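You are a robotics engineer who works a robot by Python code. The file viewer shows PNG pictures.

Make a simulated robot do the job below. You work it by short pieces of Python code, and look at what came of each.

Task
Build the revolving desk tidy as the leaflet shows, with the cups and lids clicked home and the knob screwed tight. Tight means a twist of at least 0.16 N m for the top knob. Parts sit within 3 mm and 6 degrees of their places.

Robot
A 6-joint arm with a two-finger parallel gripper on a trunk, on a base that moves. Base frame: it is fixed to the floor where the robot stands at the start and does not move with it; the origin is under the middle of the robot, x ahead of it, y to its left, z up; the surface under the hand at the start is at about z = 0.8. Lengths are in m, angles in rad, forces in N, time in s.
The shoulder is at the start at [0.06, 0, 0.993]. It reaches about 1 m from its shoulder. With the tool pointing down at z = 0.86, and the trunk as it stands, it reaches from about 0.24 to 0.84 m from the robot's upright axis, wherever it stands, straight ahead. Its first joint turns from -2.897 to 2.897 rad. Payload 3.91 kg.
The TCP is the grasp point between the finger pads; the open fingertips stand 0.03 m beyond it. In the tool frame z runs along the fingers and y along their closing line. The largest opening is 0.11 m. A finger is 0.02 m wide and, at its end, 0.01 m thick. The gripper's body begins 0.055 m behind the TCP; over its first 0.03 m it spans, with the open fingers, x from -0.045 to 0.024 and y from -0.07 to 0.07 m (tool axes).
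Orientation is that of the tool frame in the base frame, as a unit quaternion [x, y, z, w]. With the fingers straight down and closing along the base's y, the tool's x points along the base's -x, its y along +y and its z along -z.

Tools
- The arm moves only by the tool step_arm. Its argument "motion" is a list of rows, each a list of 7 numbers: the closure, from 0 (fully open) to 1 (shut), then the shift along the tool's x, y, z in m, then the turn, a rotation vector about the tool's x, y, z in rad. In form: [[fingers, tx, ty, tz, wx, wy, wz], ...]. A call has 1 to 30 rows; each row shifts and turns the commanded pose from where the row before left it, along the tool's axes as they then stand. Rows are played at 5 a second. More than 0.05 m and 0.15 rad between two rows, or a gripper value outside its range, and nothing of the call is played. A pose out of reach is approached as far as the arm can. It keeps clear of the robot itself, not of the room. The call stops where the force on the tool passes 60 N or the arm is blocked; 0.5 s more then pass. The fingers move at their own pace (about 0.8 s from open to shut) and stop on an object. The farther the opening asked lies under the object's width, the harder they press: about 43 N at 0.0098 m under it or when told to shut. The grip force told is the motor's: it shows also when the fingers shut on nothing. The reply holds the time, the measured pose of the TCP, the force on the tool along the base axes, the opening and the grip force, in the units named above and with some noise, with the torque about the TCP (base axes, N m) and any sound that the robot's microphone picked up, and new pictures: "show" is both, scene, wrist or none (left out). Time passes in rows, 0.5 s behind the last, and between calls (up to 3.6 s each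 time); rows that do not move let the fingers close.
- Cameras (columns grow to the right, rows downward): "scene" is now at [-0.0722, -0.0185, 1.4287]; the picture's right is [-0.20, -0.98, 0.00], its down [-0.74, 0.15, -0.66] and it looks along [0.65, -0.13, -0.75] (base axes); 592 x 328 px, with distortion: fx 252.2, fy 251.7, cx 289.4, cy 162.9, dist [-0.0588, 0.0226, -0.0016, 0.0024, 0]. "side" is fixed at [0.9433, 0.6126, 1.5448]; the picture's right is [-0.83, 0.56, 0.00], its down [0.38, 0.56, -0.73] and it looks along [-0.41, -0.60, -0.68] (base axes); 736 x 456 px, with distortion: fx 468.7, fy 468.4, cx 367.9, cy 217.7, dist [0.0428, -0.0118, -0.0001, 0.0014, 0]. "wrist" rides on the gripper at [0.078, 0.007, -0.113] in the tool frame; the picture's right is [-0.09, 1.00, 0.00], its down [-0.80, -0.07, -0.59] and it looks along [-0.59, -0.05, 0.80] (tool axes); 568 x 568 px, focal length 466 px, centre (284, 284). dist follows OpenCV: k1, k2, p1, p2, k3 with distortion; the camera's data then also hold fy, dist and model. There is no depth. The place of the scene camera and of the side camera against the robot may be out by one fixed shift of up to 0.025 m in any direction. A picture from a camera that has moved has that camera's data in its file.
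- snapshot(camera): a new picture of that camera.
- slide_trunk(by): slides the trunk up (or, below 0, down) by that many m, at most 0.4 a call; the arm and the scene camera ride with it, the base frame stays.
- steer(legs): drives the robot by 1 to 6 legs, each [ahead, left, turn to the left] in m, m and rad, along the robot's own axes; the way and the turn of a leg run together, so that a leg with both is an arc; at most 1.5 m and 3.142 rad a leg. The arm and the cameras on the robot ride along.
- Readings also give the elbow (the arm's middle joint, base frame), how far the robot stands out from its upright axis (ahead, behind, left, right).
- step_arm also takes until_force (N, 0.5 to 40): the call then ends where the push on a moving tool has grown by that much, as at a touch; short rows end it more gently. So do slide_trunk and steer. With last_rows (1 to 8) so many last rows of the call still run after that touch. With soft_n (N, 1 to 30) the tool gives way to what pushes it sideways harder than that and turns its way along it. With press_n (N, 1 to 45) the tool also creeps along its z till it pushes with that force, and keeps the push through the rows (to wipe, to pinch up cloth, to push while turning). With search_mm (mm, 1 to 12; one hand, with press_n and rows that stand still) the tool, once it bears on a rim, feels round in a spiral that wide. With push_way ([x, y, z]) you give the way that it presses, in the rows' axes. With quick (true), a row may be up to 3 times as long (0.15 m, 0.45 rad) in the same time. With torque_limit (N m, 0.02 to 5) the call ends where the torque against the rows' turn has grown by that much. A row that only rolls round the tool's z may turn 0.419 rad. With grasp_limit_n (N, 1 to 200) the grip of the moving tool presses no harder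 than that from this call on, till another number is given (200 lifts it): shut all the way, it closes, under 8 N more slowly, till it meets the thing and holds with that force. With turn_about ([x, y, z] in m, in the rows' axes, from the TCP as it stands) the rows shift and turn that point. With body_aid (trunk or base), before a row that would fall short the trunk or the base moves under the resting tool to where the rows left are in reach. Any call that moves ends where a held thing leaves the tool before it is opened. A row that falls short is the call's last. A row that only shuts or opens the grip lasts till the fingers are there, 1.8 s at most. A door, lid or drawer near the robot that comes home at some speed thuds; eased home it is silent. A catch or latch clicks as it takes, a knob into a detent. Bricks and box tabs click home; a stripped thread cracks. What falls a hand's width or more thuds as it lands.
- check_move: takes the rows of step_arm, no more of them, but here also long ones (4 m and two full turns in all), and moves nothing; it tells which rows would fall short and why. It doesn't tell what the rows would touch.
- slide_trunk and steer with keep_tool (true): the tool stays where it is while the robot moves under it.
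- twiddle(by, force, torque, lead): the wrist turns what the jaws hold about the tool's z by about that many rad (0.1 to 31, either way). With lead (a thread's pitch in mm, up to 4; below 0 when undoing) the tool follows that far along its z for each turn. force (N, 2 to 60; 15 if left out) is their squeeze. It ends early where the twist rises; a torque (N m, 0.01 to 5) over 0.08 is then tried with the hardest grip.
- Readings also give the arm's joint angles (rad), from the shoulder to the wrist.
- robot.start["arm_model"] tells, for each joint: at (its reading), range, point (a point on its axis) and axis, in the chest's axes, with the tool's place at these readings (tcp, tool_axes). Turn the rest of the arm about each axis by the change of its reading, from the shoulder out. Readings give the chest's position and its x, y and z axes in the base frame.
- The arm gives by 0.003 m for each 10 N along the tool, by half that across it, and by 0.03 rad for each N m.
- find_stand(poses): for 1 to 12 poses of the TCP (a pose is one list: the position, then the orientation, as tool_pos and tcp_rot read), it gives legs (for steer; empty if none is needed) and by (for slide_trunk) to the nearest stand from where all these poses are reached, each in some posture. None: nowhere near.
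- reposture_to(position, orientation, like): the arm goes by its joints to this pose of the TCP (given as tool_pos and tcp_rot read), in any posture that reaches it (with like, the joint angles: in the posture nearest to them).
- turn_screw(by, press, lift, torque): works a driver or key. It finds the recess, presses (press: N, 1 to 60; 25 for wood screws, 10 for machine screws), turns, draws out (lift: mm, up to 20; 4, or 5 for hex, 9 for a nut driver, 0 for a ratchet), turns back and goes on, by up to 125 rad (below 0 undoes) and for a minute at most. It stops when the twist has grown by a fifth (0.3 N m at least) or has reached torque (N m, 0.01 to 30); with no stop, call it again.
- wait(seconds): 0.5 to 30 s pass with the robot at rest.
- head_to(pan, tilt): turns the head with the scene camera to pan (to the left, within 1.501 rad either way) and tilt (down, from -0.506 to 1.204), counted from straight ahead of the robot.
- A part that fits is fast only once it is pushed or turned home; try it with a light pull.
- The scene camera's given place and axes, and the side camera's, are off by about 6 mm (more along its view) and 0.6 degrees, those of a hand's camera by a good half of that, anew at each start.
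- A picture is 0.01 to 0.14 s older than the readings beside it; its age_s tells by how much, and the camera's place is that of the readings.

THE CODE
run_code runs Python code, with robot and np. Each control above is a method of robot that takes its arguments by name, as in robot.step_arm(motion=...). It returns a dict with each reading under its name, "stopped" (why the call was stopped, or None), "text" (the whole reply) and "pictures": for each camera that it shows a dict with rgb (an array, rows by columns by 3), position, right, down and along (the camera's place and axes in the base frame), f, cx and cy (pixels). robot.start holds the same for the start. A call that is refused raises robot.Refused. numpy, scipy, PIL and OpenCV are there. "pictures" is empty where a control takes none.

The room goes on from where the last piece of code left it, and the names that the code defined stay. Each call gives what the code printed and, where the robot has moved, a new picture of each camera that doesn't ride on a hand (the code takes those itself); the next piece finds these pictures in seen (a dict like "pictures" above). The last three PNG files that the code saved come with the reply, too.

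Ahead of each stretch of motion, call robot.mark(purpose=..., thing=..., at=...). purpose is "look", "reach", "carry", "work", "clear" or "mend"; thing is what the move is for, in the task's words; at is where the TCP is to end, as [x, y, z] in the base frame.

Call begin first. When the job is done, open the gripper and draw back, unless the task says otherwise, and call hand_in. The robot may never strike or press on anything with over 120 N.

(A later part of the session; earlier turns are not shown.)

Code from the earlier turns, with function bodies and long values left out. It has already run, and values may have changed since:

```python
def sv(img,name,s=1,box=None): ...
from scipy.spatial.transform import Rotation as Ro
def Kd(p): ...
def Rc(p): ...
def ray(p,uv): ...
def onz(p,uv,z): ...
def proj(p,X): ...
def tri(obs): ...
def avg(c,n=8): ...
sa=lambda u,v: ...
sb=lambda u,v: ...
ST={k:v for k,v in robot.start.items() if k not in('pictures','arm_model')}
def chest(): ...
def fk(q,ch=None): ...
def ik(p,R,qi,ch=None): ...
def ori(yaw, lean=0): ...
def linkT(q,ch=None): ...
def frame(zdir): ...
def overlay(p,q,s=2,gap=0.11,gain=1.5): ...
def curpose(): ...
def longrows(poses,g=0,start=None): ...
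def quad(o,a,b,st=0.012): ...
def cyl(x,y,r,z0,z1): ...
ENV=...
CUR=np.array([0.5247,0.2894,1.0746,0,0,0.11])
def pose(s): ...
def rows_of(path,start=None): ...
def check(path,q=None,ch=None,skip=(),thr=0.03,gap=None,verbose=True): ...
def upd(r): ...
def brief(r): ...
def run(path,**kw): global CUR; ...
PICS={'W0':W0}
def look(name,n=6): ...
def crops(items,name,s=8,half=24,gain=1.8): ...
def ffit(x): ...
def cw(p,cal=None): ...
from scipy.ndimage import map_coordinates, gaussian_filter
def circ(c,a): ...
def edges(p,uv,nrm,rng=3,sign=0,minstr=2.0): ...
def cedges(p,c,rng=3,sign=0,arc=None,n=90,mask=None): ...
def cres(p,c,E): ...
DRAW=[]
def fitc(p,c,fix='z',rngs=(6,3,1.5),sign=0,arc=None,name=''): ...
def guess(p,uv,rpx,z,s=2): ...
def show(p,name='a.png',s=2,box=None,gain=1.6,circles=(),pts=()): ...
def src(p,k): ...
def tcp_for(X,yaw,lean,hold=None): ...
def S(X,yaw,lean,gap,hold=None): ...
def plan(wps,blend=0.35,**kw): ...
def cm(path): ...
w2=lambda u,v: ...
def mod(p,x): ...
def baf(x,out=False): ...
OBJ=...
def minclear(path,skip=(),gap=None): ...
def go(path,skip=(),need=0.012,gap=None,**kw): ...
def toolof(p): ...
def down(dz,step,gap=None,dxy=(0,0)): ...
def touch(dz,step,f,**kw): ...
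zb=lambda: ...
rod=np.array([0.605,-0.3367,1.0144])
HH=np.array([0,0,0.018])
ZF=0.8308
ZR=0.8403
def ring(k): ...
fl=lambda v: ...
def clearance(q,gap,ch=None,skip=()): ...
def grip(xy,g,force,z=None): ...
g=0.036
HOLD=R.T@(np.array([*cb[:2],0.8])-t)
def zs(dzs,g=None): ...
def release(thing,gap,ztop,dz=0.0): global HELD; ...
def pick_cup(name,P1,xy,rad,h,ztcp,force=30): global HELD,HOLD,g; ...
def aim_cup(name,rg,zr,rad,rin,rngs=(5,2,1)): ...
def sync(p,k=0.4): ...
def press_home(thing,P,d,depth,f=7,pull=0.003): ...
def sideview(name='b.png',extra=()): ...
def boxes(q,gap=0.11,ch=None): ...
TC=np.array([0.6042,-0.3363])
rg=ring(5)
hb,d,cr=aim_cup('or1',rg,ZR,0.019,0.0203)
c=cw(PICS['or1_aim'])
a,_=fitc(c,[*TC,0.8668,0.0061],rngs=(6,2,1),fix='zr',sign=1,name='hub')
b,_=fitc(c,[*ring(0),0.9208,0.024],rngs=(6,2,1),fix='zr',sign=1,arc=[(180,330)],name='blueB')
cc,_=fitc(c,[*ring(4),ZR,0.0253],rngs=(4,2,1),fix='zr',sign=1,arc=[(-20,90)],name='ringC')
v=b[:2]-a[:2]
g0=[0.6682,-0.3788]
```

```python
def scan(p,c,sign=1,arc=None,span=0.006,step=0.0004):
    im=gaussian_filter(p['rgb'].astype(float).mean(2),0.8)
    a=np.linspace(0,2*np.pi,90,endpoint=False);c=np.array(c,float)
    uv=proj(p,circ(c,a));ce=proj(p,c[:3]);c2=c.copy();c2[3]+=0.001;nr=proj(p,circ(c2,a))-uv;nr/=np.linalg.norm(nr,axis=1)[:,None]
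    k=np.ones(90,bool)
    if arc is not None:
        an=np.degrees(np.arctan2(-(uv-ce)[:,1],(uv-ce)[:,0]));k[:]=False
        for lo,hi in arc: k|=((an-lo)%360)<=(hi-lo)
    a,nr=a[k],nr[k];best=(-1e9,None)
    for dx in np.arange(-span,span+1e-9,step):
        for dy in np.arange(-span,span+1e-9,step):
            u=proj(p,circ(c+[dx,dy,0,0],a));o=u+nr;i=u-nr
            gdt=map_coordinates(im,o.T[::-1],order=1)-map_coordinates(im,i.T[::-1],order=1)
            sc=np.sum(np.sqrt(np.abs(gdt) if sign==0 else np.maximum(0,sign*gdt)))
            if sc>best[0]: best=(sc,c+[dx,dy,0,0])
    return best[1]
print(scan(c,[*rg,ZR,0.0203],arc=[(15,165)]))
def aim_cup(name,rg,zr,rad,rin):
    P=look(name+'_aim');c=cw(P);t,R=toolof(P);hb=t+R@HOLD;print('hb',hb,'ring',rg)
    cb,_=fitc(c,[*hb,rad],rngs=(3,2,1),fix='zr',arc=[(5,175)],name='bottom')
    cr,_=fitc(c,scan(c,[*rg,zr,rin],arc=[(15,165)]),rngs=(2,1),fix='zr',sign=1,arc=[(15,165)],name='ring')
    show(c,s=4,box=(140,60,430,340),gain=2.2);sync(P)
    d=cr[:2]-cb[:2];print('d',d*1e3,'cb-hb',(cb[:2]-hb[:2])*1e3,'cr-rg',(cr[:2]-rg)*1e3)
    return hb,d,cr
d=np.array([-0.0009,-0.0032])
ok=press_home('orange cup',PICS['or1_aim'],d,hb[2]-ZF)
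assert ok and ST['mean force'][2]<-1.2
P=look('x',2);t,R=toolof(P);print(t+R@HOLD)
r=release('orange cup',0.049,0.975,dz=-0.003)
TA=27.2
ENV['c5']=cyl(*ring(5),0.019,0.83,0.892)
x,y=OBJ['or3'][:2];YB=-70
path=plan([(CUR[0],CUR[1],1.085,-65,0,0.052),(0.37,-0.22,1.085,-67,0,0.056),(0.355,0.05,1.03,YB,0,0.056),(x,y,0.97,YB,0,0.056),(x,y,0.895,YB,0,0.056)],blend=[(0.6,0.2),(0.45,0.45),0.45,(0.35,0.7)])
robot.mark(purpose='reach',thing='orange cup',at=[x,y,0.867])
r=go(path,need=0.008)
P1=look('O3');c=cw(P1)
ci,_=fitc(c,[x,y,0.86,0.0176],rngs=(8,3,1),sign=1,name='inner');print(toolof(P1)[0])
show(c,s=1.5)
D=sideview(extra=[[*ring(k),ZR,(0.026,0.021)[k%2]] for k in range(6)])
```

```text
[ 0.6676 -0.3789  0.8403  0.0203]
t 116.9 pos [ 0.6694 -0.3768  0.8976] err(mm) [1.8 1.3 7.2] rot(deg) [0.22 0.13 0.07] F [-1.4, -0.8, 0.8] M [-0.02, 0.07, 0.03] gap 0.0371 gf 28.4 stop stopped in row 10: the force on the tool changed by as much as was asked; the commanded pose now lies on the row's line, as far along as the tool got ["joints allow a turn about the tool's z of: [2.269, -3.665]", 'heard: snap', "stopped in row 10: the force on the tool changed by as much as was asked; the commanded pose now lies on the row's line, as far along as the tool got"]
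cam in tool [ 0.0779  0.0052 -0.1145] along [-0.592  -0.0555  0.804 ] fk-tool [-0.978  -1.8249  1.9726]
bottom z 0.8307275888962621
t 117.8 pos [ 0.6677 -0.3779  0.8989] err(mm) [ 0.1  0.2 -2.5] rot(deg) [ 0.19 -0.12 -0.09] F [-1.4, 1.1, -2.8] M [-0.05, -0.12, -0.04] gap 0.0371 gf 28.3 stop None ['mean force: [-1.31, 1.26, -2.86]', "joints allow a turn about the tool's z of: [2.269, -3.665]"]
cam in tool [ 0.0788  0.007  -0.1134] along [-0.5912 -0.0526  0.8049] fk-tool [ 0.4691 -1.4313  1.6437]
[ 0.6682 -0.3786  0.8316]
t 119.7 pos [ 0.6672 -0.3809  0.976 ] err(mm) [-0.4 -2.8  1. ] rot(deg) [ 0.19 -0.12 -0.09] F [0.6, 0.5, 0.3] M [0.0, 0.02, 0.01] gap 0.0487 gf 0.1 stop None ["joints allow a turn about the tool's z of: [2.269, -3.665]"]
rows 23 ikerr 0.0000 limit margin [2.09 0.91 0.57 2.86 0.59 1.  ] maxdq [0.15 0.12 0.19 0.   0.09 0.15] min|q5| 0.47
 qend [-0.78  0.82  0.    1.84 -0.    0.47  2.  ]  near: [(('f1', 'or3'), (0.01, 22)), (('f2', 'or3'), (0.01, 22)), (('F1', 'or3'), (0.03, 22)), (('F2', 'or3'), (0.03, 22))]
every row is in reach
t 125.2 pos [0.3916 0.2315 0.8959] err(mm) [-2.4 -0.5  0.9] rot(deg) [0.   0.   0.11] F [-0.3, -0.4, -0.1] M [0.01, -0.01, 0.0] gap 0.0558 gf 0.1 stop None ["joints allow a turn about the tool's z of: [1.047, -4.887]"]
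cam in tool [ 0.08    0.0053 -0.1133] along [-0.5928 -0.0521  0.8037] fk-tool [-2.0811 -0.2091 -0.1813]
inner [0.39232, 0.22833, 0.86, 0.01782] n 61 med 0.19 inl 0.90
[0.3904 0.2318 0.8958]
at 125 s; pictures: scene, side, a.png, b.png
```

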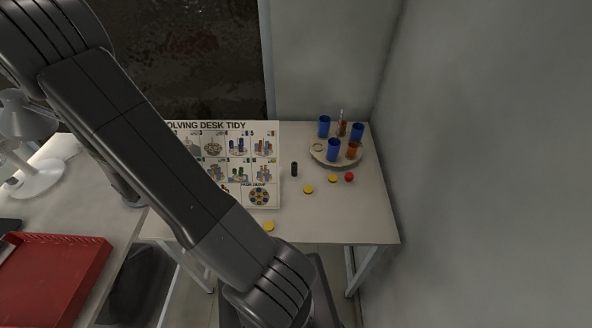

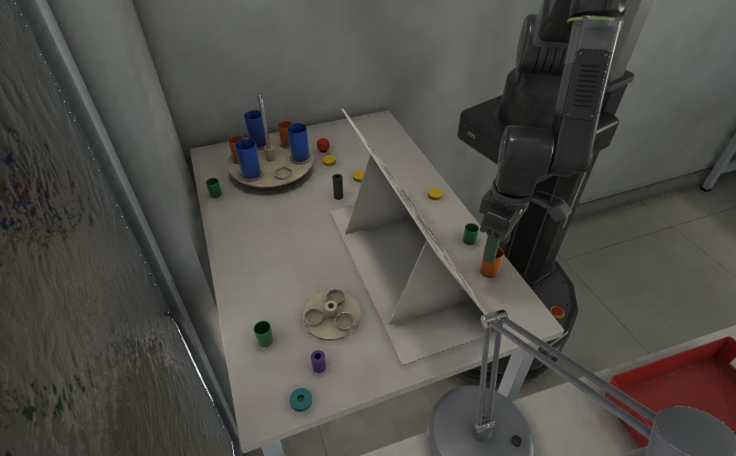

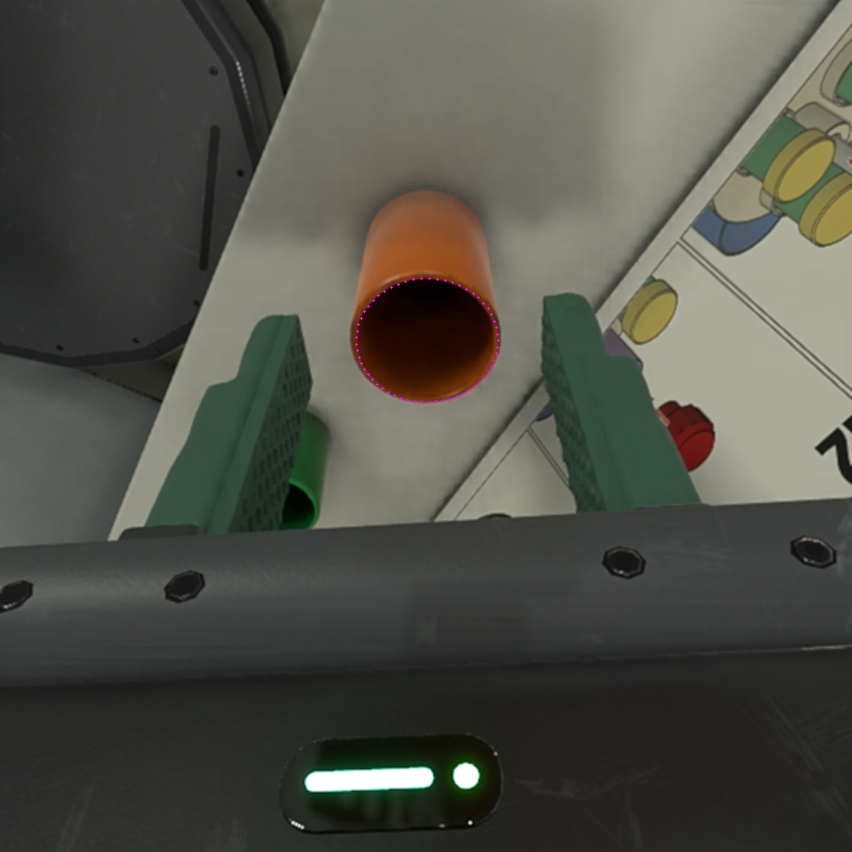

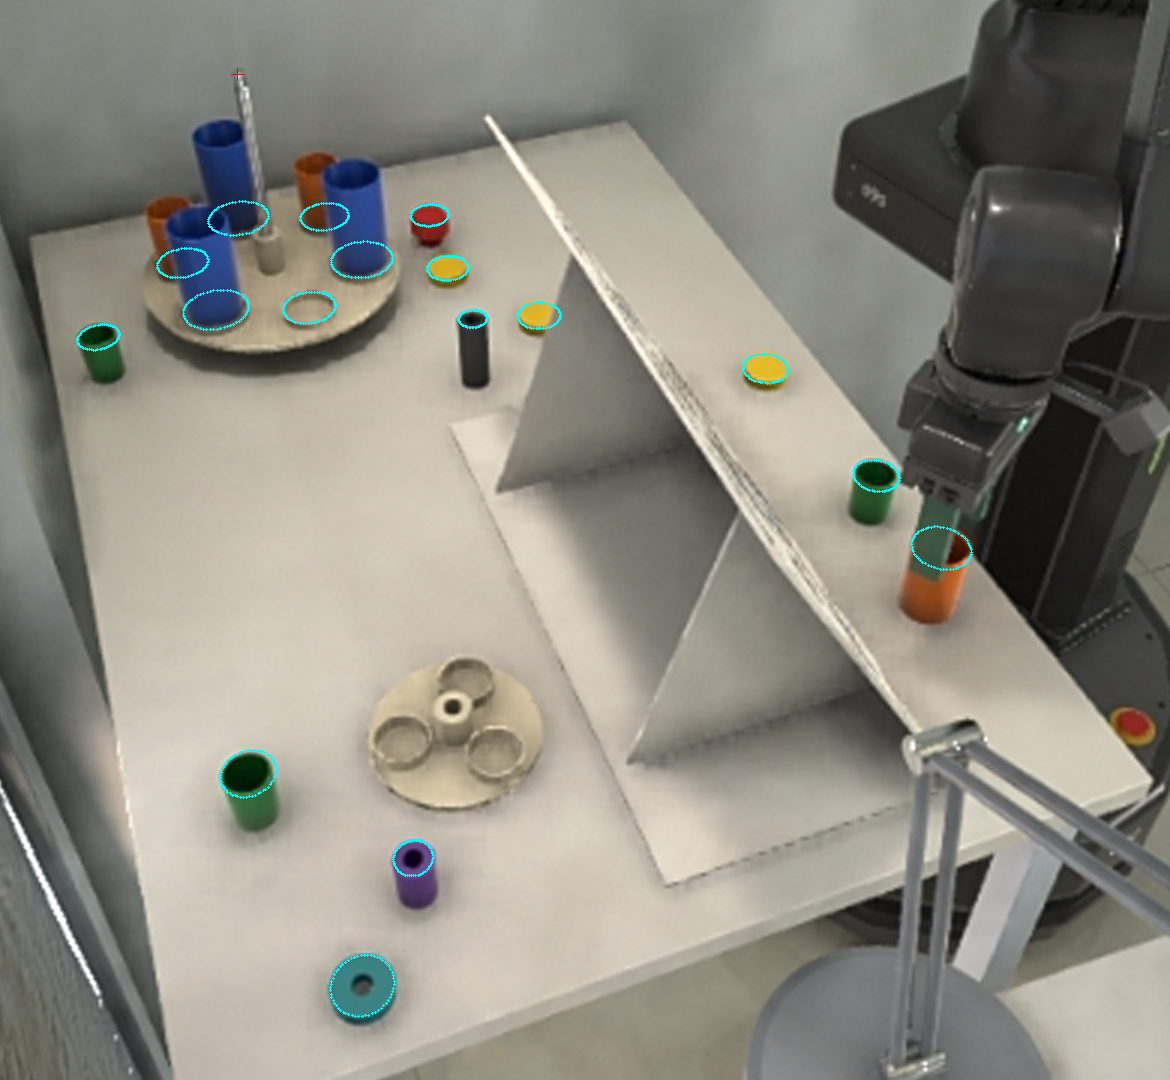

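```python
h0=pick_cup('or3',P1,ci[:2],0.019,0.06,0.867)
rg=ring(1);Y2=-88
path=plan([S((h0[0]-0.008,h0[1],0.9),YB,0,g),S((0.35,0.05,0.935),YB,0,g),S((0.36,-0.21,0.955),-78,0,g),S((*rg,0.96),Y2,0,g),S((*rg,ZR+0.011),Y2,0,g)],blend=[(0.6,0.3),0.45,(0.4,0.45),(0.15,0.4)])
robot.mark(purpose='carry',thing='orange cup',at=fl(tcp_for((*rg,ZF),Y2,0)))
r=go(path,gap=0.038,need=0.008)
hb,d,cr=aim_cup('or3',rg,ZR,0.019,0.0203)
```

```text
landing err [-3.4 -0.2]
t 127.6 pos [0.392  0.2276 0.8672] err(mm) [-0.3 -0.7  0.2] rot(deg) [-0.35  0.1   0.2 ] F [-0.5, -0.4, 0.0] M [0.04, 0.01, -0.03] gap 0.0369 gf 28.1 stop None ['mean force: [0.1, -0.08, 0.05]', "joints allow a turn about the tool's z of: [1.047, -4.887]"]
cam in tool [ 0.0793  0.0077 -0.1132] along [-0.5901 -0.0536  0.8055] fk-tool [-1.4278 -0.5099  0.5399]
inner [0.39114, 0.22871, 0.86, 0.0179] n 61 med 0.15 inl 0.92
bottom [0.39113, 0.22914, 0.8, 0.019] n 40 med 0.20 inl 0.97
hold [0.0015 0.0003 0.0672] [ 0.0009 -0.0001  0.0072]
  landing err [-2.1 -0.5]
rows 21 ikerr 0.0000 limit margin [2.09 1.03 0.53 2.86 0.91 1.01] maxdq [0.15 0.12 0.15 0.   0.08 0.13] min|q5| 0.44
 qend [0.34 1.03 0.   1.17 0.   0.94 1.2 ]  near: [(('F2', 'cA'), (0.014, 19)), (('held', 'base'), (0.014, 20)), (('F1', 'cB'), (0.016, 20)), (('f2', 'cA'), (0.02, 19)), (('f1', 'cB'), (0.021, 20)), (('plug', 'rod'), (0.023, 19)), (('wrist', 'rod'), (0.028, 20))]
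every row is in reach
t 132.9 pos [ 0.6079 -0.2615  0.9179] err(mm) [ 0.2  0.9 -0.6] rot(deg) [ 0.16 -0.16  0.11] F [0.0, 0.1, -0.1] M [0.01, 0.02, 0.02] gap 0.0366 gf 27.8 stop None ["joints allow a turn about the tool's z of: [1.745, -4.189]"]
cam in tool [ 0.0775  0.008  -0.1139] along [-0.5933 -0.0543  0.8031] fk-tool [-1.4392 -1.7142 -0.5012]
hb [ 0.608  -0.2605  0.8507] ring [ 0.6079 -0.2609]
bottom [0.60794, -0.26039, 0.85074, 0.019] n 40 med 0.18 inl 0.95
ring [0.60559, -0.26109, 0.8403, 0.0203] n 30 med 0.24 inl 0.80
  landing err [-0.8  0. ]
d [-2.3479 -0.7021] cb-hb [-0.0252  0.1252] cr-rg [-2.2973 -0.2014]
at 133 s; pictures: scene, side, b.png, a.png
```

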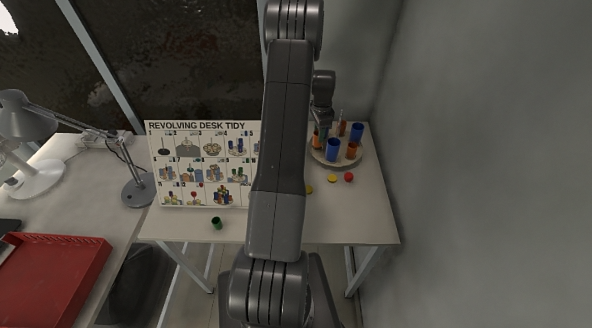

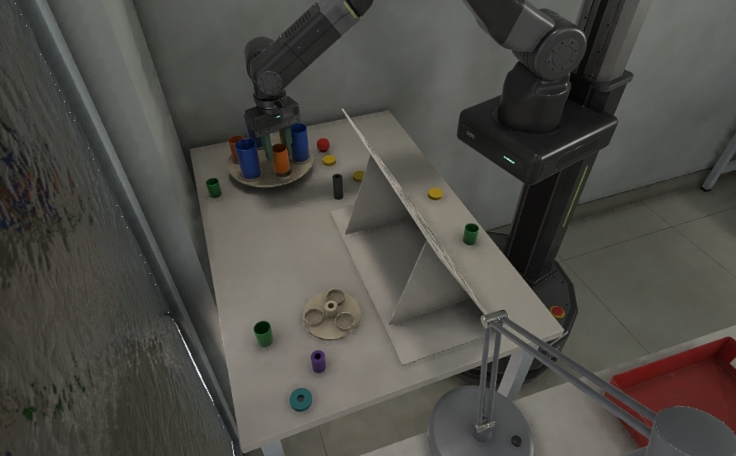

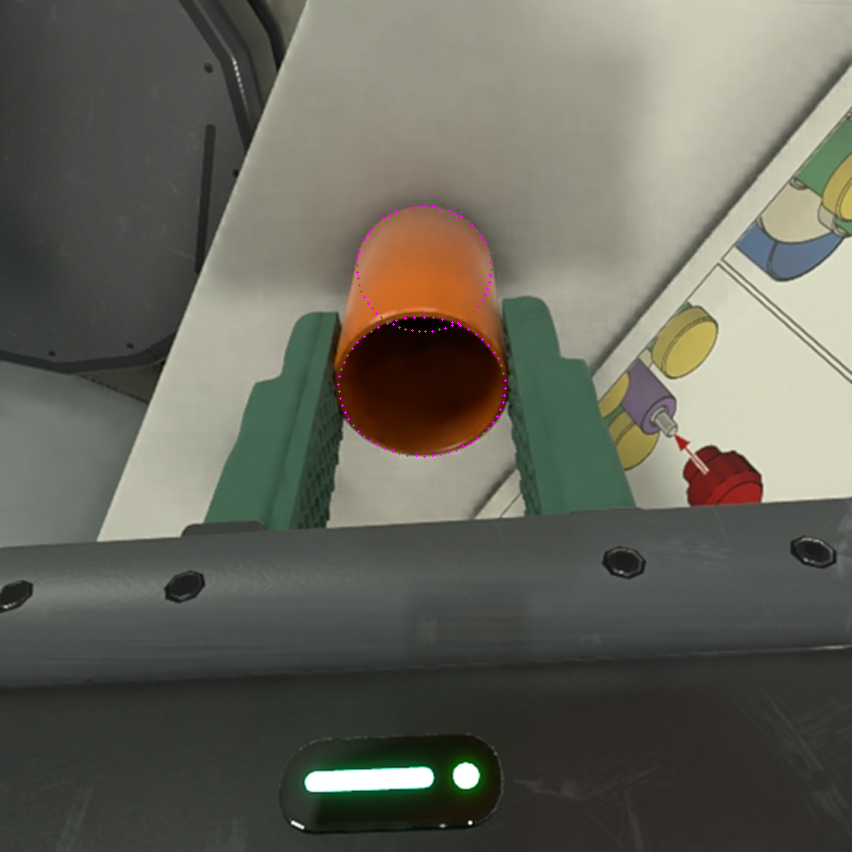

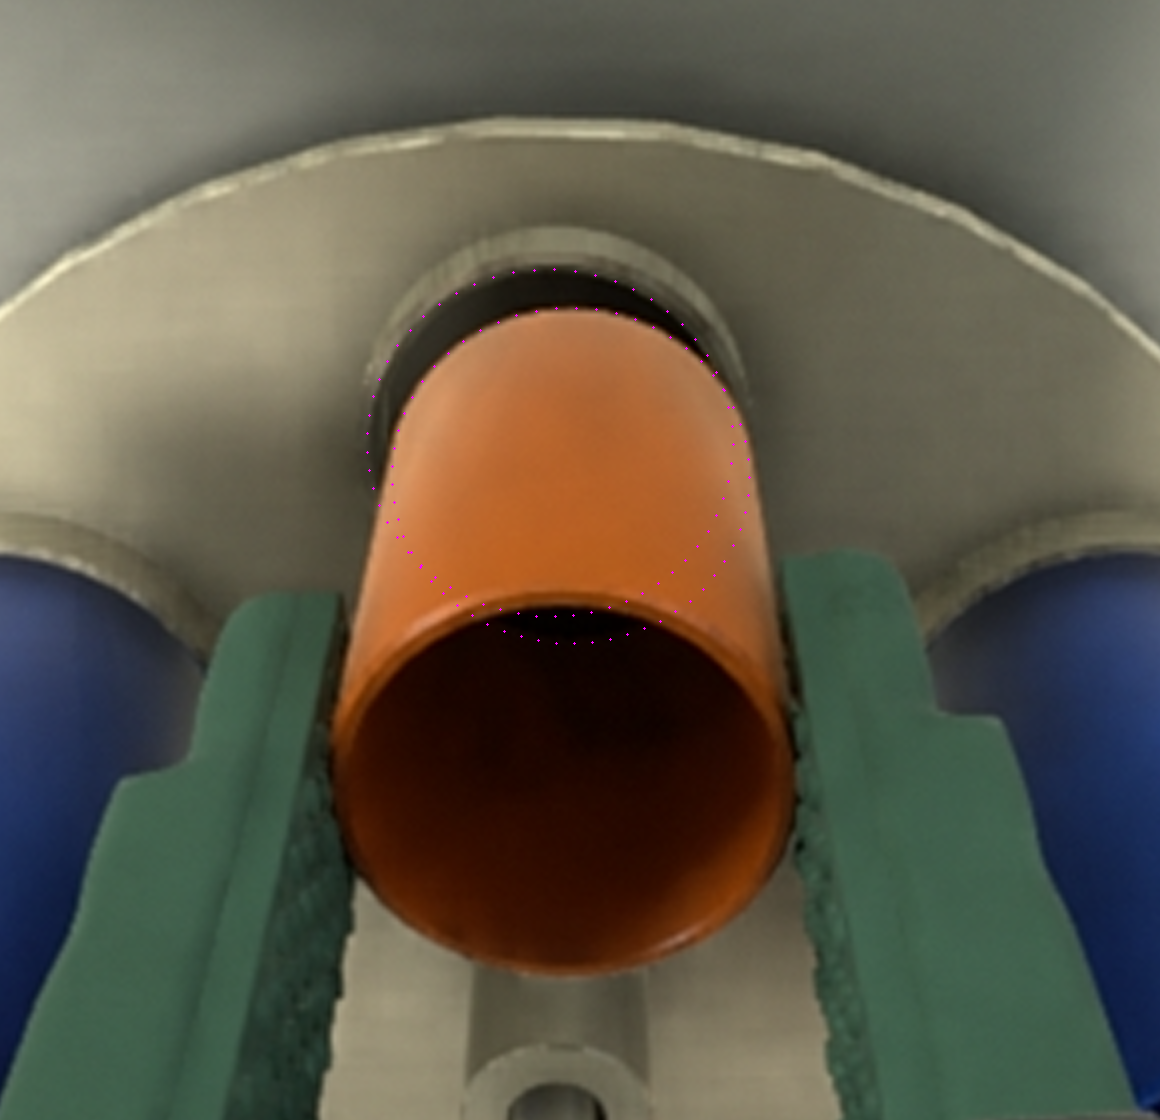

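```python
ok=press_home('orange cup',PICS['or3_aim'],d,hb[2]-ZF)
assert ok and ST['mean force'][2]<-1.2
P=look('x',2);t,R=toolof(P);print(t+R@HOLD)
r=release('orange cup',0.049,0.975,dz=-0.003)
TA=28.3
ENV['c1']=cyl(*ring(1),0.019,0.83,0.892)
P=look('afterO3');c=cw(P)
bk=np.array([0.5213,-0.1461,0.85])
show(c,s=1.5,circles=[[*bk[:2],0.864,0.011],[*bk[:2],0.8,0.011]])
for ln in (30,40,47):
  for yw in (-100,-120,-140,-155):
    print(ln,yw,end=' ');check([S(bk+[0,0,z],yw,ln,0.04,HH) for z in (0.1,0.05,0)],thr=0.045,skip=('black',))
for ln in (30,40,47):
    check([S((*rod[:2],z),-152,ln,0.034,HH) for z in (1.08,1.0,0.917)],thr=0.045)
```

```text
t 135.5 pos [ 0.6062 -0.2635  0.8971] err(mm) [ 0.9 -0.6  7.1] rot(deg) [-0.08  0.08  0.27] F [0.8, -1.2, 2.4] M [-0.08, 0.05, 0.01] gap 0.0366 gf 28.5 stop stopped in row 10: the force on the tool changed by as much as was asked; the commanded pose now lies on the row's line, as far along as the tool got ["joints allow a turn about the tool's z of: [1.745, -4.189]", 'heard: snap', "stopped in row 10: the force on the tool changed by as much as was asked; the commanded pose now lies on the row's line, as far along as the tool got"]
cam in tool [ 0.0785  0.0066 -0.1152] along [-0.5932 -0.0547  0.8032] fk-tool [-2.6685 -0.4942  1.3422]
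bottom z 0.8307966872590037
t 136.4 pos [ 0.6051 -0.2628  0.8983] err(mm) [-0.2  0.1 -2.7] rot(deg) [ 0.41 -0.07  0.11] F [-0.7, 0.5, -3.4] M [0.19, -0.04, -0.01] gap 0.0366 gf 28.1 stop None ['mean force: [0.17, -0.14, -2.74]', "joints allow a turn about the tool's z of: [1.745, -4.189]"]
cam in tool [ 0.0775  0.0066 -0.1147] along [-0.5916 -0.0504  0.8047] fk-tool [-1.7605 -2.2802  0.9411]
[ 0.6049 -0.2615  0.8317]
t 138.5 pos [ 0.6041 -0.2632  0.9728] err(mm) [-1.2 -0.3 -2.2] rot(deg) [-0.09  0.24  0.11] F [-0.6, -0.6, 0.0] M [0.0, 0.03, 0.0] gap 0.0488 gf 0.0 stop None ["joints allow a turn about the tool's z of: [1.745, -4.189]"]
cam in tool [ 0.0786  0.0059 -0.1132] along [-0.5914 -0.0479  0.8049] fk-tool [-2.4302 -0.8468  1.2079]
30 -100 rows 3 ikerr 0.0000 limit margin [2.45 1.03 1.22 2.22 0.92 2.  ] maxdq [0.   0.1  0.02 0.03 0.08 0.06] min|q5| 0.94
 qend [0.42 1.03 0.   1.41 0.64 0.94 0.88]  near: [(('cam', 'leaf'), (0.022, 1)), (('plug', 'cA'), (0.028, 2)), (('wrist', 'cA'), (0.031, 2)), (('body', 'c1'), (0.036, 2)), (('body', 'cA'), (0.043, 2))]
30 -120 rows 3 ikerr 0.0000 limit margin [2.42 1.07 1.12 2.06 1.11 1.79] maxdq [0.01 0.11 0.02 0.06 0.07 0.09] min|q5| 0.76
 qend [0.44 0.99 0.   1.51 0.8  0.76 1.03]  near: [(('cam', 'leaf'), (0.02, 1)), (('body', 'cA'), (0.028, 2)), (('F2', 'leaf'), (0.041, 0))]
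30 -140 rows 3 ikerr 0.0000 limit margin [2.43 1.1  1.01 1.87 1.32 1.57] maxdq [0.01 0.12 0.03 0.11 0.06 0.14] min|q5| 0.57
 qend [0.44 0.96 0.   1.61 0.99 0.57 1.16]  near: [(('body', 'leaf'), (0.022, 1)), (('cam', 'leaf'), (0.025, 1)), (('F2', 'leaf'), (0.034, 0)), (('body', 'cA'), (0.038, 2)), (('f2', 'leaf'), (0.04, 0))]
30 -155 rows 3 ikerr 0.0000 limit margin [2.44 1.12 0.94 1.7  1.5  1.37] maxdq [0.02 0.12 0.03 0.17 0.05 0.21] min|q5| 0.42
 qend [0.42 0.93 0.   1.67 1.16 0.42 1.23]  near: [(('body', 'leaf'), (0.006, 1)), (('F2', 'leaf'), (0.028, 0)), (('cam', 'leaf'), (0.03, 1)), (('f2', 'leaf'), (0.035, 0)), (('wrist', 'leaf'), (0.04, 1))]
40 -100 rows 3 ikerr 0.0000 limit margin [2.38 0.97 1.27 2.11 0.79 2.11] maxdq [0.   0.1  0.02 0.02 0.07 0.06] min|q5| 1.10
 qend [0.49 1.09 0.   1.35 0.76 1.1  0.77]  near: [(('plug', 'cA'), (0.015, 2)), (('wrist', 'cA'), (0.018, 2)), (('body', 'cA'), (0.02, 2)), (('body', 'c1'), (0.026, 2)), (('fore2', 'rod'), (0.043, 2))]
40 -120 rows 3 ikerr 0.0000 limit margin [2.34 1.02 1.14 1.9  1.   1.98] maxdq [0.01 0.11 0.03 0.05 0.06 0.09] min|q5| 0.90
 qend [0.52 1.04 0.   1.48 0.96 0.9  0.84]  near: [(('body', 'cA'), (0.011, 2)), (('wrist', 'cA'), (0.039, 2)), (('F2', 'leaf'), (0.042, 0))]
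40 -140 rows 3 ikerr 0.0000 limit margin [2.32 1.06 1.01 1.63 1.24 1.87] maxdq [0.01 0.12 0.03 0.1  0.04 0.14] min|q5| 0.70
 qend [0.54 1.   0.   1.6  1.24 0.7  0.85]  near: [(('body', 'leaf'), (0.034, 2)), (('F2', 'leaf'), (0.036, 0)), (('body', 'cA'), (0.037, 2)), (('cam', 'leaf'), (0.041, 1)), (('f2', 'leaf'), (0.043, 0))]
40 -155 rows 3 ikerr 0.0000 limit margin [2.32 1.08 0.92 1.34 1.43 1.81] maxdq [0.03 0.13 0.03 0.16 0.02 0.21] min|q5| 0.56
 qend [0.54 0.98 0.   1.69 1.52 0.56 0.78]  near: [(('body', 'leaf'), (0.015, 1)), (('F2', 'leaf'), (0.031, 0)), (('f2', 'leaf'), (0.037, 0)), (('cam', 'leaf'), (0.039, 1))]
47 -100 rows 3 ikerr 0.0000 limit margin [2.33 0.92 1.27 2.04 0.69 2.17] maxdq [0.   0.1  0.03 0.02 0.06 0.06] min|q5| 1.21
 qend [0.53 1.13 0.   1.3  0.82 1.21 0.71]  near: [(('wrist', 'cA'), (0.006, 2)), (('body', 'cA'), (0.006, 2)), (('plug', 'cA'), (0.011, 2)), (('fore2', 'rod'), (0.02, 2)), (('body', 'c1'), (0.021, 2)), (('plug', 'base'), (0.042, 2))]
47 -120 rows 3 ikerr 0.0000 limit margin [2.29 0.98 1.15 1.81 0.92 2.09] maxdq [0.   0.11 0.03 0.04 0.05 0.09] min|q5| 1.00
 qend [0.57 1.08 0.   1.45 1.05 1.   0.74]  near: [(('body', 'cA'), (0.002, 2)), (('wrist', 'cA'), (0.026, 2)), (('F2', 'leaf'), (0.042, 0)), (('fore2', 'rod'), (0.045, 2))]
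47 -140 rows 3 ikerr 0.0000 limit margin [2.26 1.02 1.   1.51 1.16 2.05] maxdq [0.01 0.12 0.03 0.08 0.03 0.14] min|q5| 0.80
 qend [0.6  1.04 0.   1.6  1.36 0.8  0.69]  near: [(('F2', 'leaf'), (0.037, 0)), (('body', 'cA'), (0.037, 2)), (('body', 'leaf'), (0.04, 2)), (('f2', 'leaf'), (0.044, 0))]
47 -155 rows 3 ikerr 0.0000 limit margin [2.25 1.03 0.9  1.19 1.32 2.08] maxdq [0.02 0.14 0.03 0.13 0.01 0.19] min|q5| 0.67
 qend [0.61 1.03 0.   1.71 1.67 0.69 0.57]  near: [(('body', 'leaf'), (0.022, 1)), (('F2', 'leaf'), (0.032, 0)), (('f2', 'leaf'), (0.039, 0))]
rows 3 ikerr 0.0000 limit margin [2.24 1.05 1.04 2.22 0.92 1.17] maxdq [0.   0.13 0.05 0.06 0.13 0.11] min|q5| 0.84
 qend [0.62 1.01 0.   1.15 0.64 0.84 1.63]  near: [(('body', 'rod'), (0.011, 2)), (('f1', 'rod'), (0.012, 1)), (('f2', 'rod'), (0.012, 1)), (('F1', 'cC'), (0.013, 2)), (('F2', 'cA'), (0.014, 2)), (('f1', 'cC'), (0.019, 2)), (('f2', 'cA'), (0.019, 2)), (('F1', 'rod'), (0.022, 1)), (('F2', 'rod'), (0.022, 1)), (('f1', 'c5'), (0.031, 2))]
rows 3 ikerr 0.0000 limit margin [2.17 1.03 1.08 1.98 0.94 1.34] maxdq [0.01 0.14 0.04 0.08 0.11 0.14] min|q5| 0.87
 qend [0.69 1.03 0.   1.16 0.89 0.87 1.4 ]  near: [(('F1', 'cC'), (0.011, 2)), (('f1', 'rod'), (0.012, 1)), (('f2', 'rod'), (0.012, 1)), (('F2', 'cA'), (0.012, 2)), (('f1', 'cC'), (0.017, 2)), (('f2', 'cA'), (0.018, 2)), (('F1', 'rod'), (0.022, 1)), (('F2', 'rod'), (0.022, 1)), (('body', 'rod'), (0.024, 2)), (('wrist', 'wallR'), (0.026, 0))]
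rows 3 ikerr 0.0000 limit margin [2.12 1.01 1.1  1.82 0.93 1.47] maxdq [0.01 0.14 0.03 0.08 0.09 0.15] min|q5| 0.92
 qend [0.74 1.05 0.   1.16 1.04 0.92 1.25]  near: [(('F1', 'cC'), (0.009, 2)), (('F2', 'cA'), (0.01, 2)), (('f1', 'rod'), (0.012, 1)), (('f2', 'rod'), (0.012, 1)), (('wrist', 'wallR'), (0.013, 0)), (('f1', 'cC'), (0.015, 2)), (('f2', 'cA'), (0.016, 2)), (('F1', 'rod'), (0.022, 1)), (('F2', 'rod'), (0.022, 1)), (('body', 'cC'), (0.03, 2))]
at 139 s; pictures: scene, side, a.png
```

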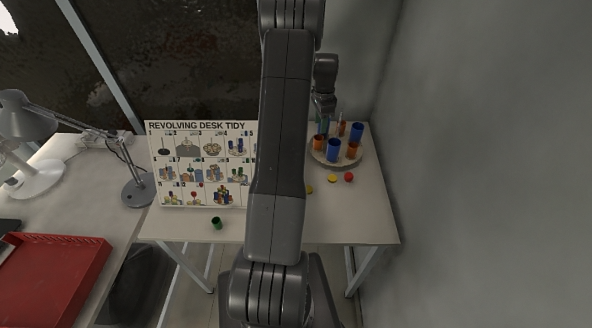

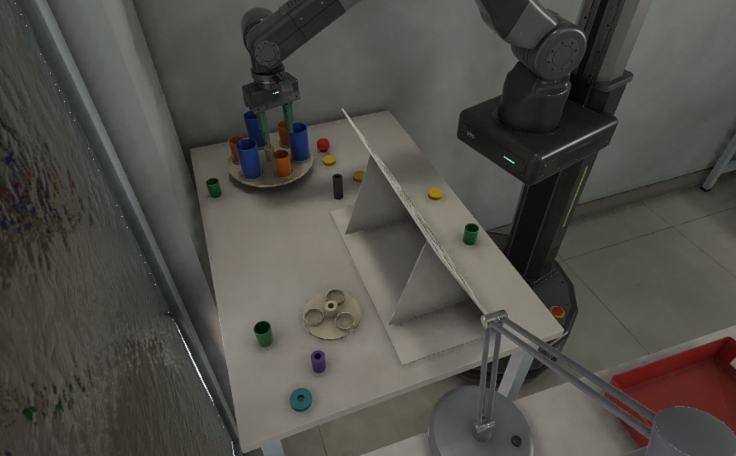

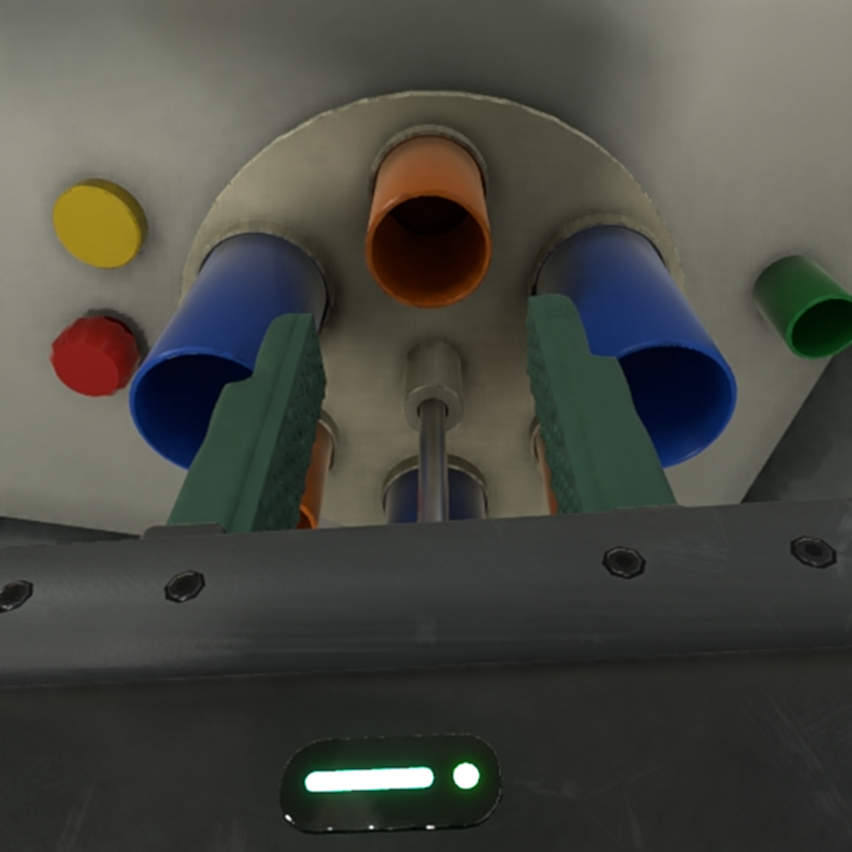

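```python
YB,LN=-138,40;bk=np.array([0.5213,-0.1461,0.851])
path=plan([(0.585,-0.245,1.005,-100,8,0.046),S(bk+[0,-0.015,0.12],YB+3,LN-2,0.042,HH),S(bk+[0,0,0.03],YB,LN,0.042,HH)],blend=[(0.8,0.4),(0.4,0.7)])
robot.mark(purpose='reach',thing='black spacer',at=fl(S(bk,YB,LN,0,HH)))
r=go(path,need=0.018,skip=('black',))
P1=look('K1');c=cw(P1)
ci,_=fitc(c,scan(c,[*bk[:2],0.864,0.006]),rngs=(3,2,1),sign=1,name='hole')
co,_=fitc(c,[*ci[:3],0.0105],rngs=(3,2,1),sign=1,arc=[(0,180)],name='outer')
cb,_=fitc(c,[*ci[:2],0.8,co[3]],rngs=(4,2,1),sign=1,fix='zr',arc=[(190,350)],name='foot')
show(c)
```

```text
rows 11 ikerr 0.0000 limit margin [2.33 1.13 1.04 1.71 0.91 1.65] maxdq [0.03 0.07 0.08 0.2  0.08 0.16] min|q5| 0.73
 qend [0.53 0.93 0.   1.61 1.15 0.73 0.93]  near: []
every row is in reach
t 141.2 pos [ 0.5109 -0.1524  0.8939] err(mm) [-1.8  1.4 -0.9] rot(deg) [-0.02  0.25  0.32] F [1.3, 0.7, 0.1] M [0.0, -0.02, 0.01] gap 0.0429 gf 0.1 stop None ["joints allow a turn about the tool's z of: [2.094, -3.84]"]
cam in tool [ 0.0784  0.0083 -0.1148] along [-0.5904 -0.0522  0.8054] fk-tool [-1.6922 -2.4697  0.3729]
hole [0.52041, -0.14559, 0.864, 0.0061] n 90 med 0.05 inl 1.00
Traceback (most recent call last):
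  File "code8", line 55, in f
    cc=c.copy();cc[fr]=x;return cres(p,cc,E)
                                ~~~~^^^^^^^^
  File "code8", line 46, in cres
    X=onz(p,E,c[2]);d=X[:,:2]-c[:2];a=np.arctan2(d[:,1],d[:,0])
  File "code2", line 19, in onz
    v=ray(p,uv); o=np.array(p['position'])
  File "code2", line 14, in ray
    n=cv2.undistortPoints(np.array(uv,float).reshape(-1,1,2),K,d).reshape(-1,2)
      ~~~~~~~~~~~~~~~~~~~^^^^^^^^^^^^^^^^^^^^^^^^^^^^^^^^^^^^^^^^
cv2.error: OpenCV(4.12.0) /io/opencv/modules/calib3d/src/undistort.dispatch.cpp:347: error: (-215:Assertion failed) CV_IS_MAT(_src) && CV_IS_MAT(_dst) && (_src->rows == 1 || _src->cols == 1) && (_dst->rows == 1 || _dst->cols == 1) && _src->cols + _src->rows - 1 == _dst->rows + _dst->cols - 1 && (CV_MAT_TYPE(_src->type) == CV_32FC2 || CV_MAT_TYPE(_src->type) == CV_64FC2) && (CV_MAT_TYPE(_dst->type) == CV_32FC2 || CV_MAT_TYPE(_dst->type) == CV_64FC2) in function 'cvUndistortPointsInternal'
at 141 s; pictures: scene, side
```

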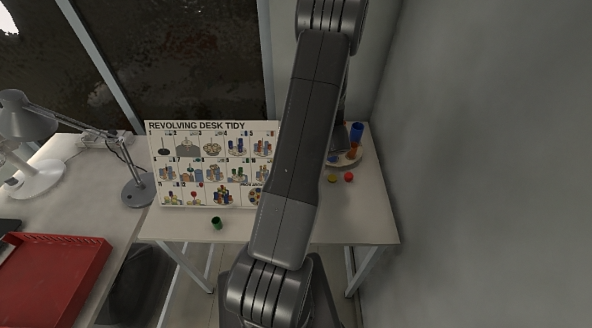

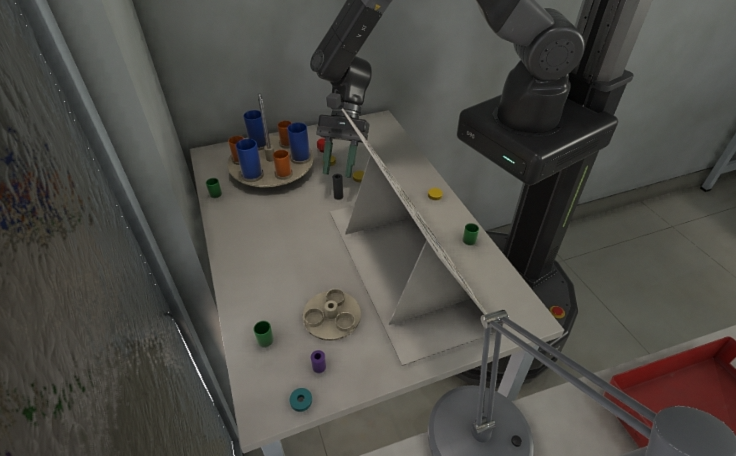

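```python
show(c,s=2,circles=[[*ci[:2],0.8,0.011]])
```

```text
at 141 s; pictures: a.png
```

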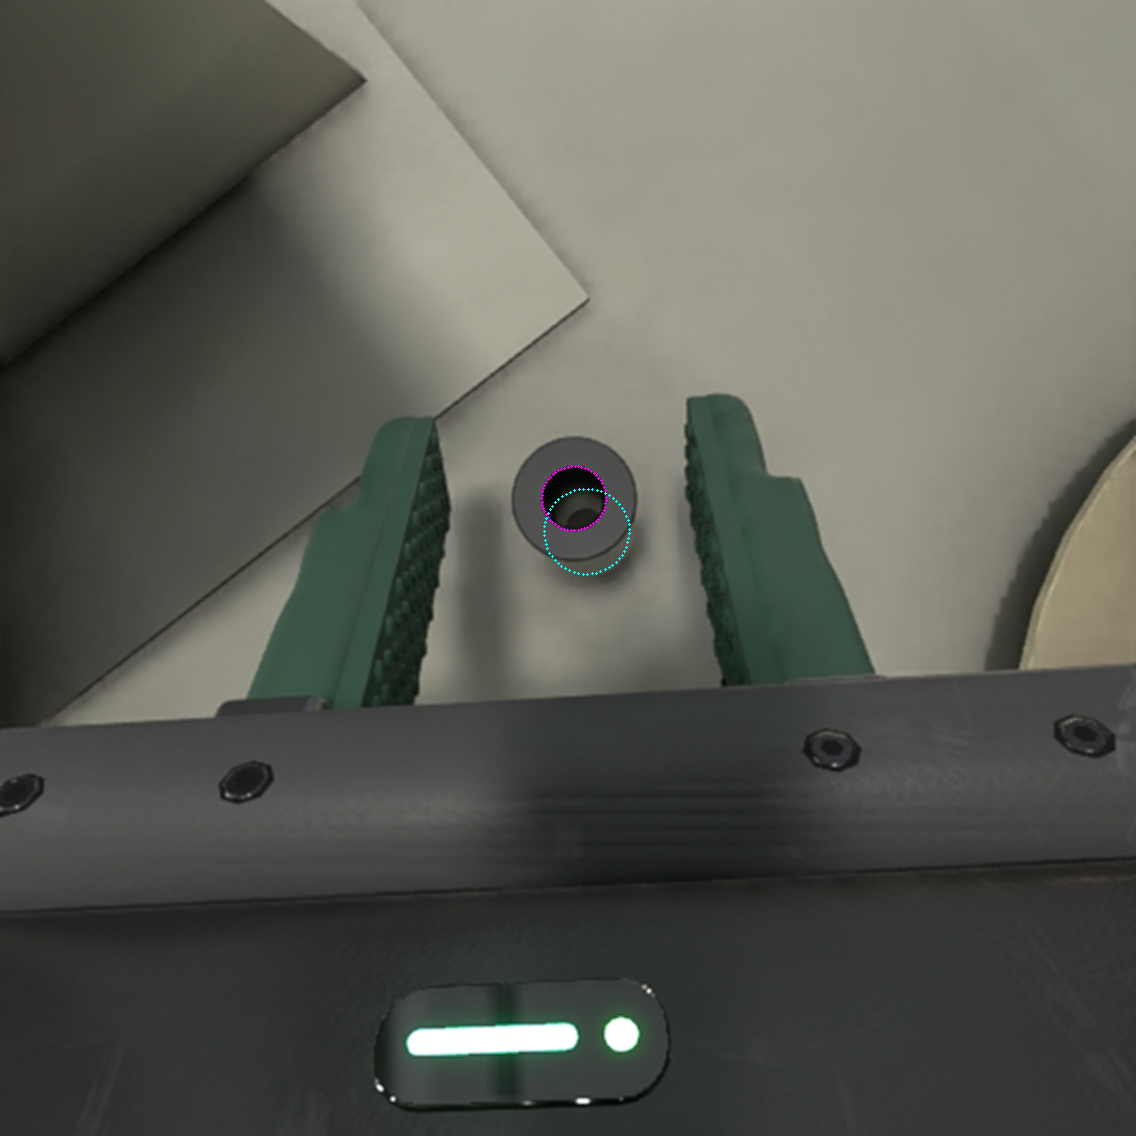

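```python
sync(P1);g=0.011
e=S((*ci[:2],0.851),YB,LN,0.042,HH)
r=grip(e[:2],g,35,e[2]);assert 0.02<r['finger_gap']<0.025
P2=look('K2');c=cw(P2);t,R=toolof(P2)
ci,_=fitc(c,scan(c,[*ci[:3],0.0061]),rngs=(3,2,1),sign=1,name='hole');DRAW.clear()
HOLD=R.T@(np.array([*ci[:2],0.8])-t);print(HOLD);HELD=(0.012,0.064);ENV.pop('black');sync(P2)
h0=CUR[:3]+pose(CUR)[1]@HOLD;Y2=-152
path=plan([S((h0[0],h0[1]-0.004,0.94),YB,LN,g),S((0.555,-0.24,1.05),-143,LN,g),S(rod+[0,0,0.04],Y2,LN,g),S(rod+[0,0,0.007],Y2,LN,g)],blend=[(0.4,0.45),0.45,(0.3,0.7)],v=0.04,acc=0.35)
robot.mark(purpose='carry',thing='black spacer',at=fl(tcp_for((*rod[:2],0.867),Y2,LN)))
r=go(path,gap=0.023,need=0.006)
P3=look('K3');c=cw(P3);t,R=toolof(P3);hb=t+R@HOLD;print(hb)
fitc(c,[*hb[:2],hb[2]+0.064,0.0061],rngs=(4,2,1),sign=1,name='hole')
def lowercups(c,ks):
    out=[]
    for k in ks:
        z,r_=((0.9208,0.0224),(0.8908,0.0176))[k%2]
        a,_=fitc(c,scan(c,[*ring(k),z,r_],step=0.001),rngs=(2,1),sign=1,name='cup%d'%k);print('    off',((a[:2]-ring(k))*1e3).round(1));out.append(a)
    return out
lowercups(c,(0,1,5))
show(c,pts=[rod])
```

```text
landing err [-2.4  0.5]
t 143.6 pos [ 0.5146 -0.1527  0.8625] err(mm) [ 2.8  0.6 -2.3] rot(deg) [0.17 0.05 0.37] F [0.2, -0.7, 0.9] M [0.02, 0.03, 0.02] gap 0.0226 gf 32.2 stop None ['mean force: [-0.31, 0.04, -0.29]', "joints allow a turn about the tool's z of: [2.094, -3.84]"]
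cam in tool [ 0.0789  0.0073 -0.1149] along [-0.5916 -0.0523  0.8046] fk-tool [-3.4208 -1.2647  1.6553]
hole [0.52175, -0.14584, 0.864, 0.00608] n 90 med 0.06 inl 1.00
[-0.0326  0.0003  0.0554]
  landing err [0.9 0.5]
rows 13 ikerr 0.0000 limit margin [2.18 1.08 1.03 1.68 0.92 1.32] maxdq [0.03 0.09 0.1  0.07 0.06 0.11] min|q5| 0.72
 qend [0.68 0.79 0.   1.12 0.75 1.05 1.65]  near: [(('held', 'rod'), (0.007, 12)), (('wrist', 'wallR'), (0.026, 12))]
every row is in reach
t 146.6 pos [ 0.594  -0.3427  1.0845] err(mm) [-1.5 -1.3 -0.3] rot(deg) [0.01 0.07 0.36] F [-0.2, -0.3, -0.7] M [-0.03, 0.0, -0.01] gap 0.0226 gf 31.7 stop None ["joints allow a turn about the tool's z of: [1.222, -4.538]"]
cam in tool [ 0.08    0.0061 -0.1125] along [-0.5939 -0.0537  0.8028] fk-tool [-1.4699 -0.609  -0.8115]
[ 0.6033 -0.3373  1.021 ]
hole [0.6035, -0.33717, 1.08499, 0.0061] n 90 med 0.11 inl 1.00
cup0 [0.67169, -0.29987, 0.9208, 0.02286] n 68 med 0.23 inl 0.87
    off [1.  0.6]
cup1 [0.6058, -0.26028, 0.8908, 0.01702] n 47 med 0.04 inl 1.00
    off [-0.6  0.5]
cup5 [0.66888, -0.37653, 0.8908, 0.01713] n 90 med 0.07 inl 1.00
    off [ 0.4 -0.6]
at 147 s; pictures: scene, side, a.png
```

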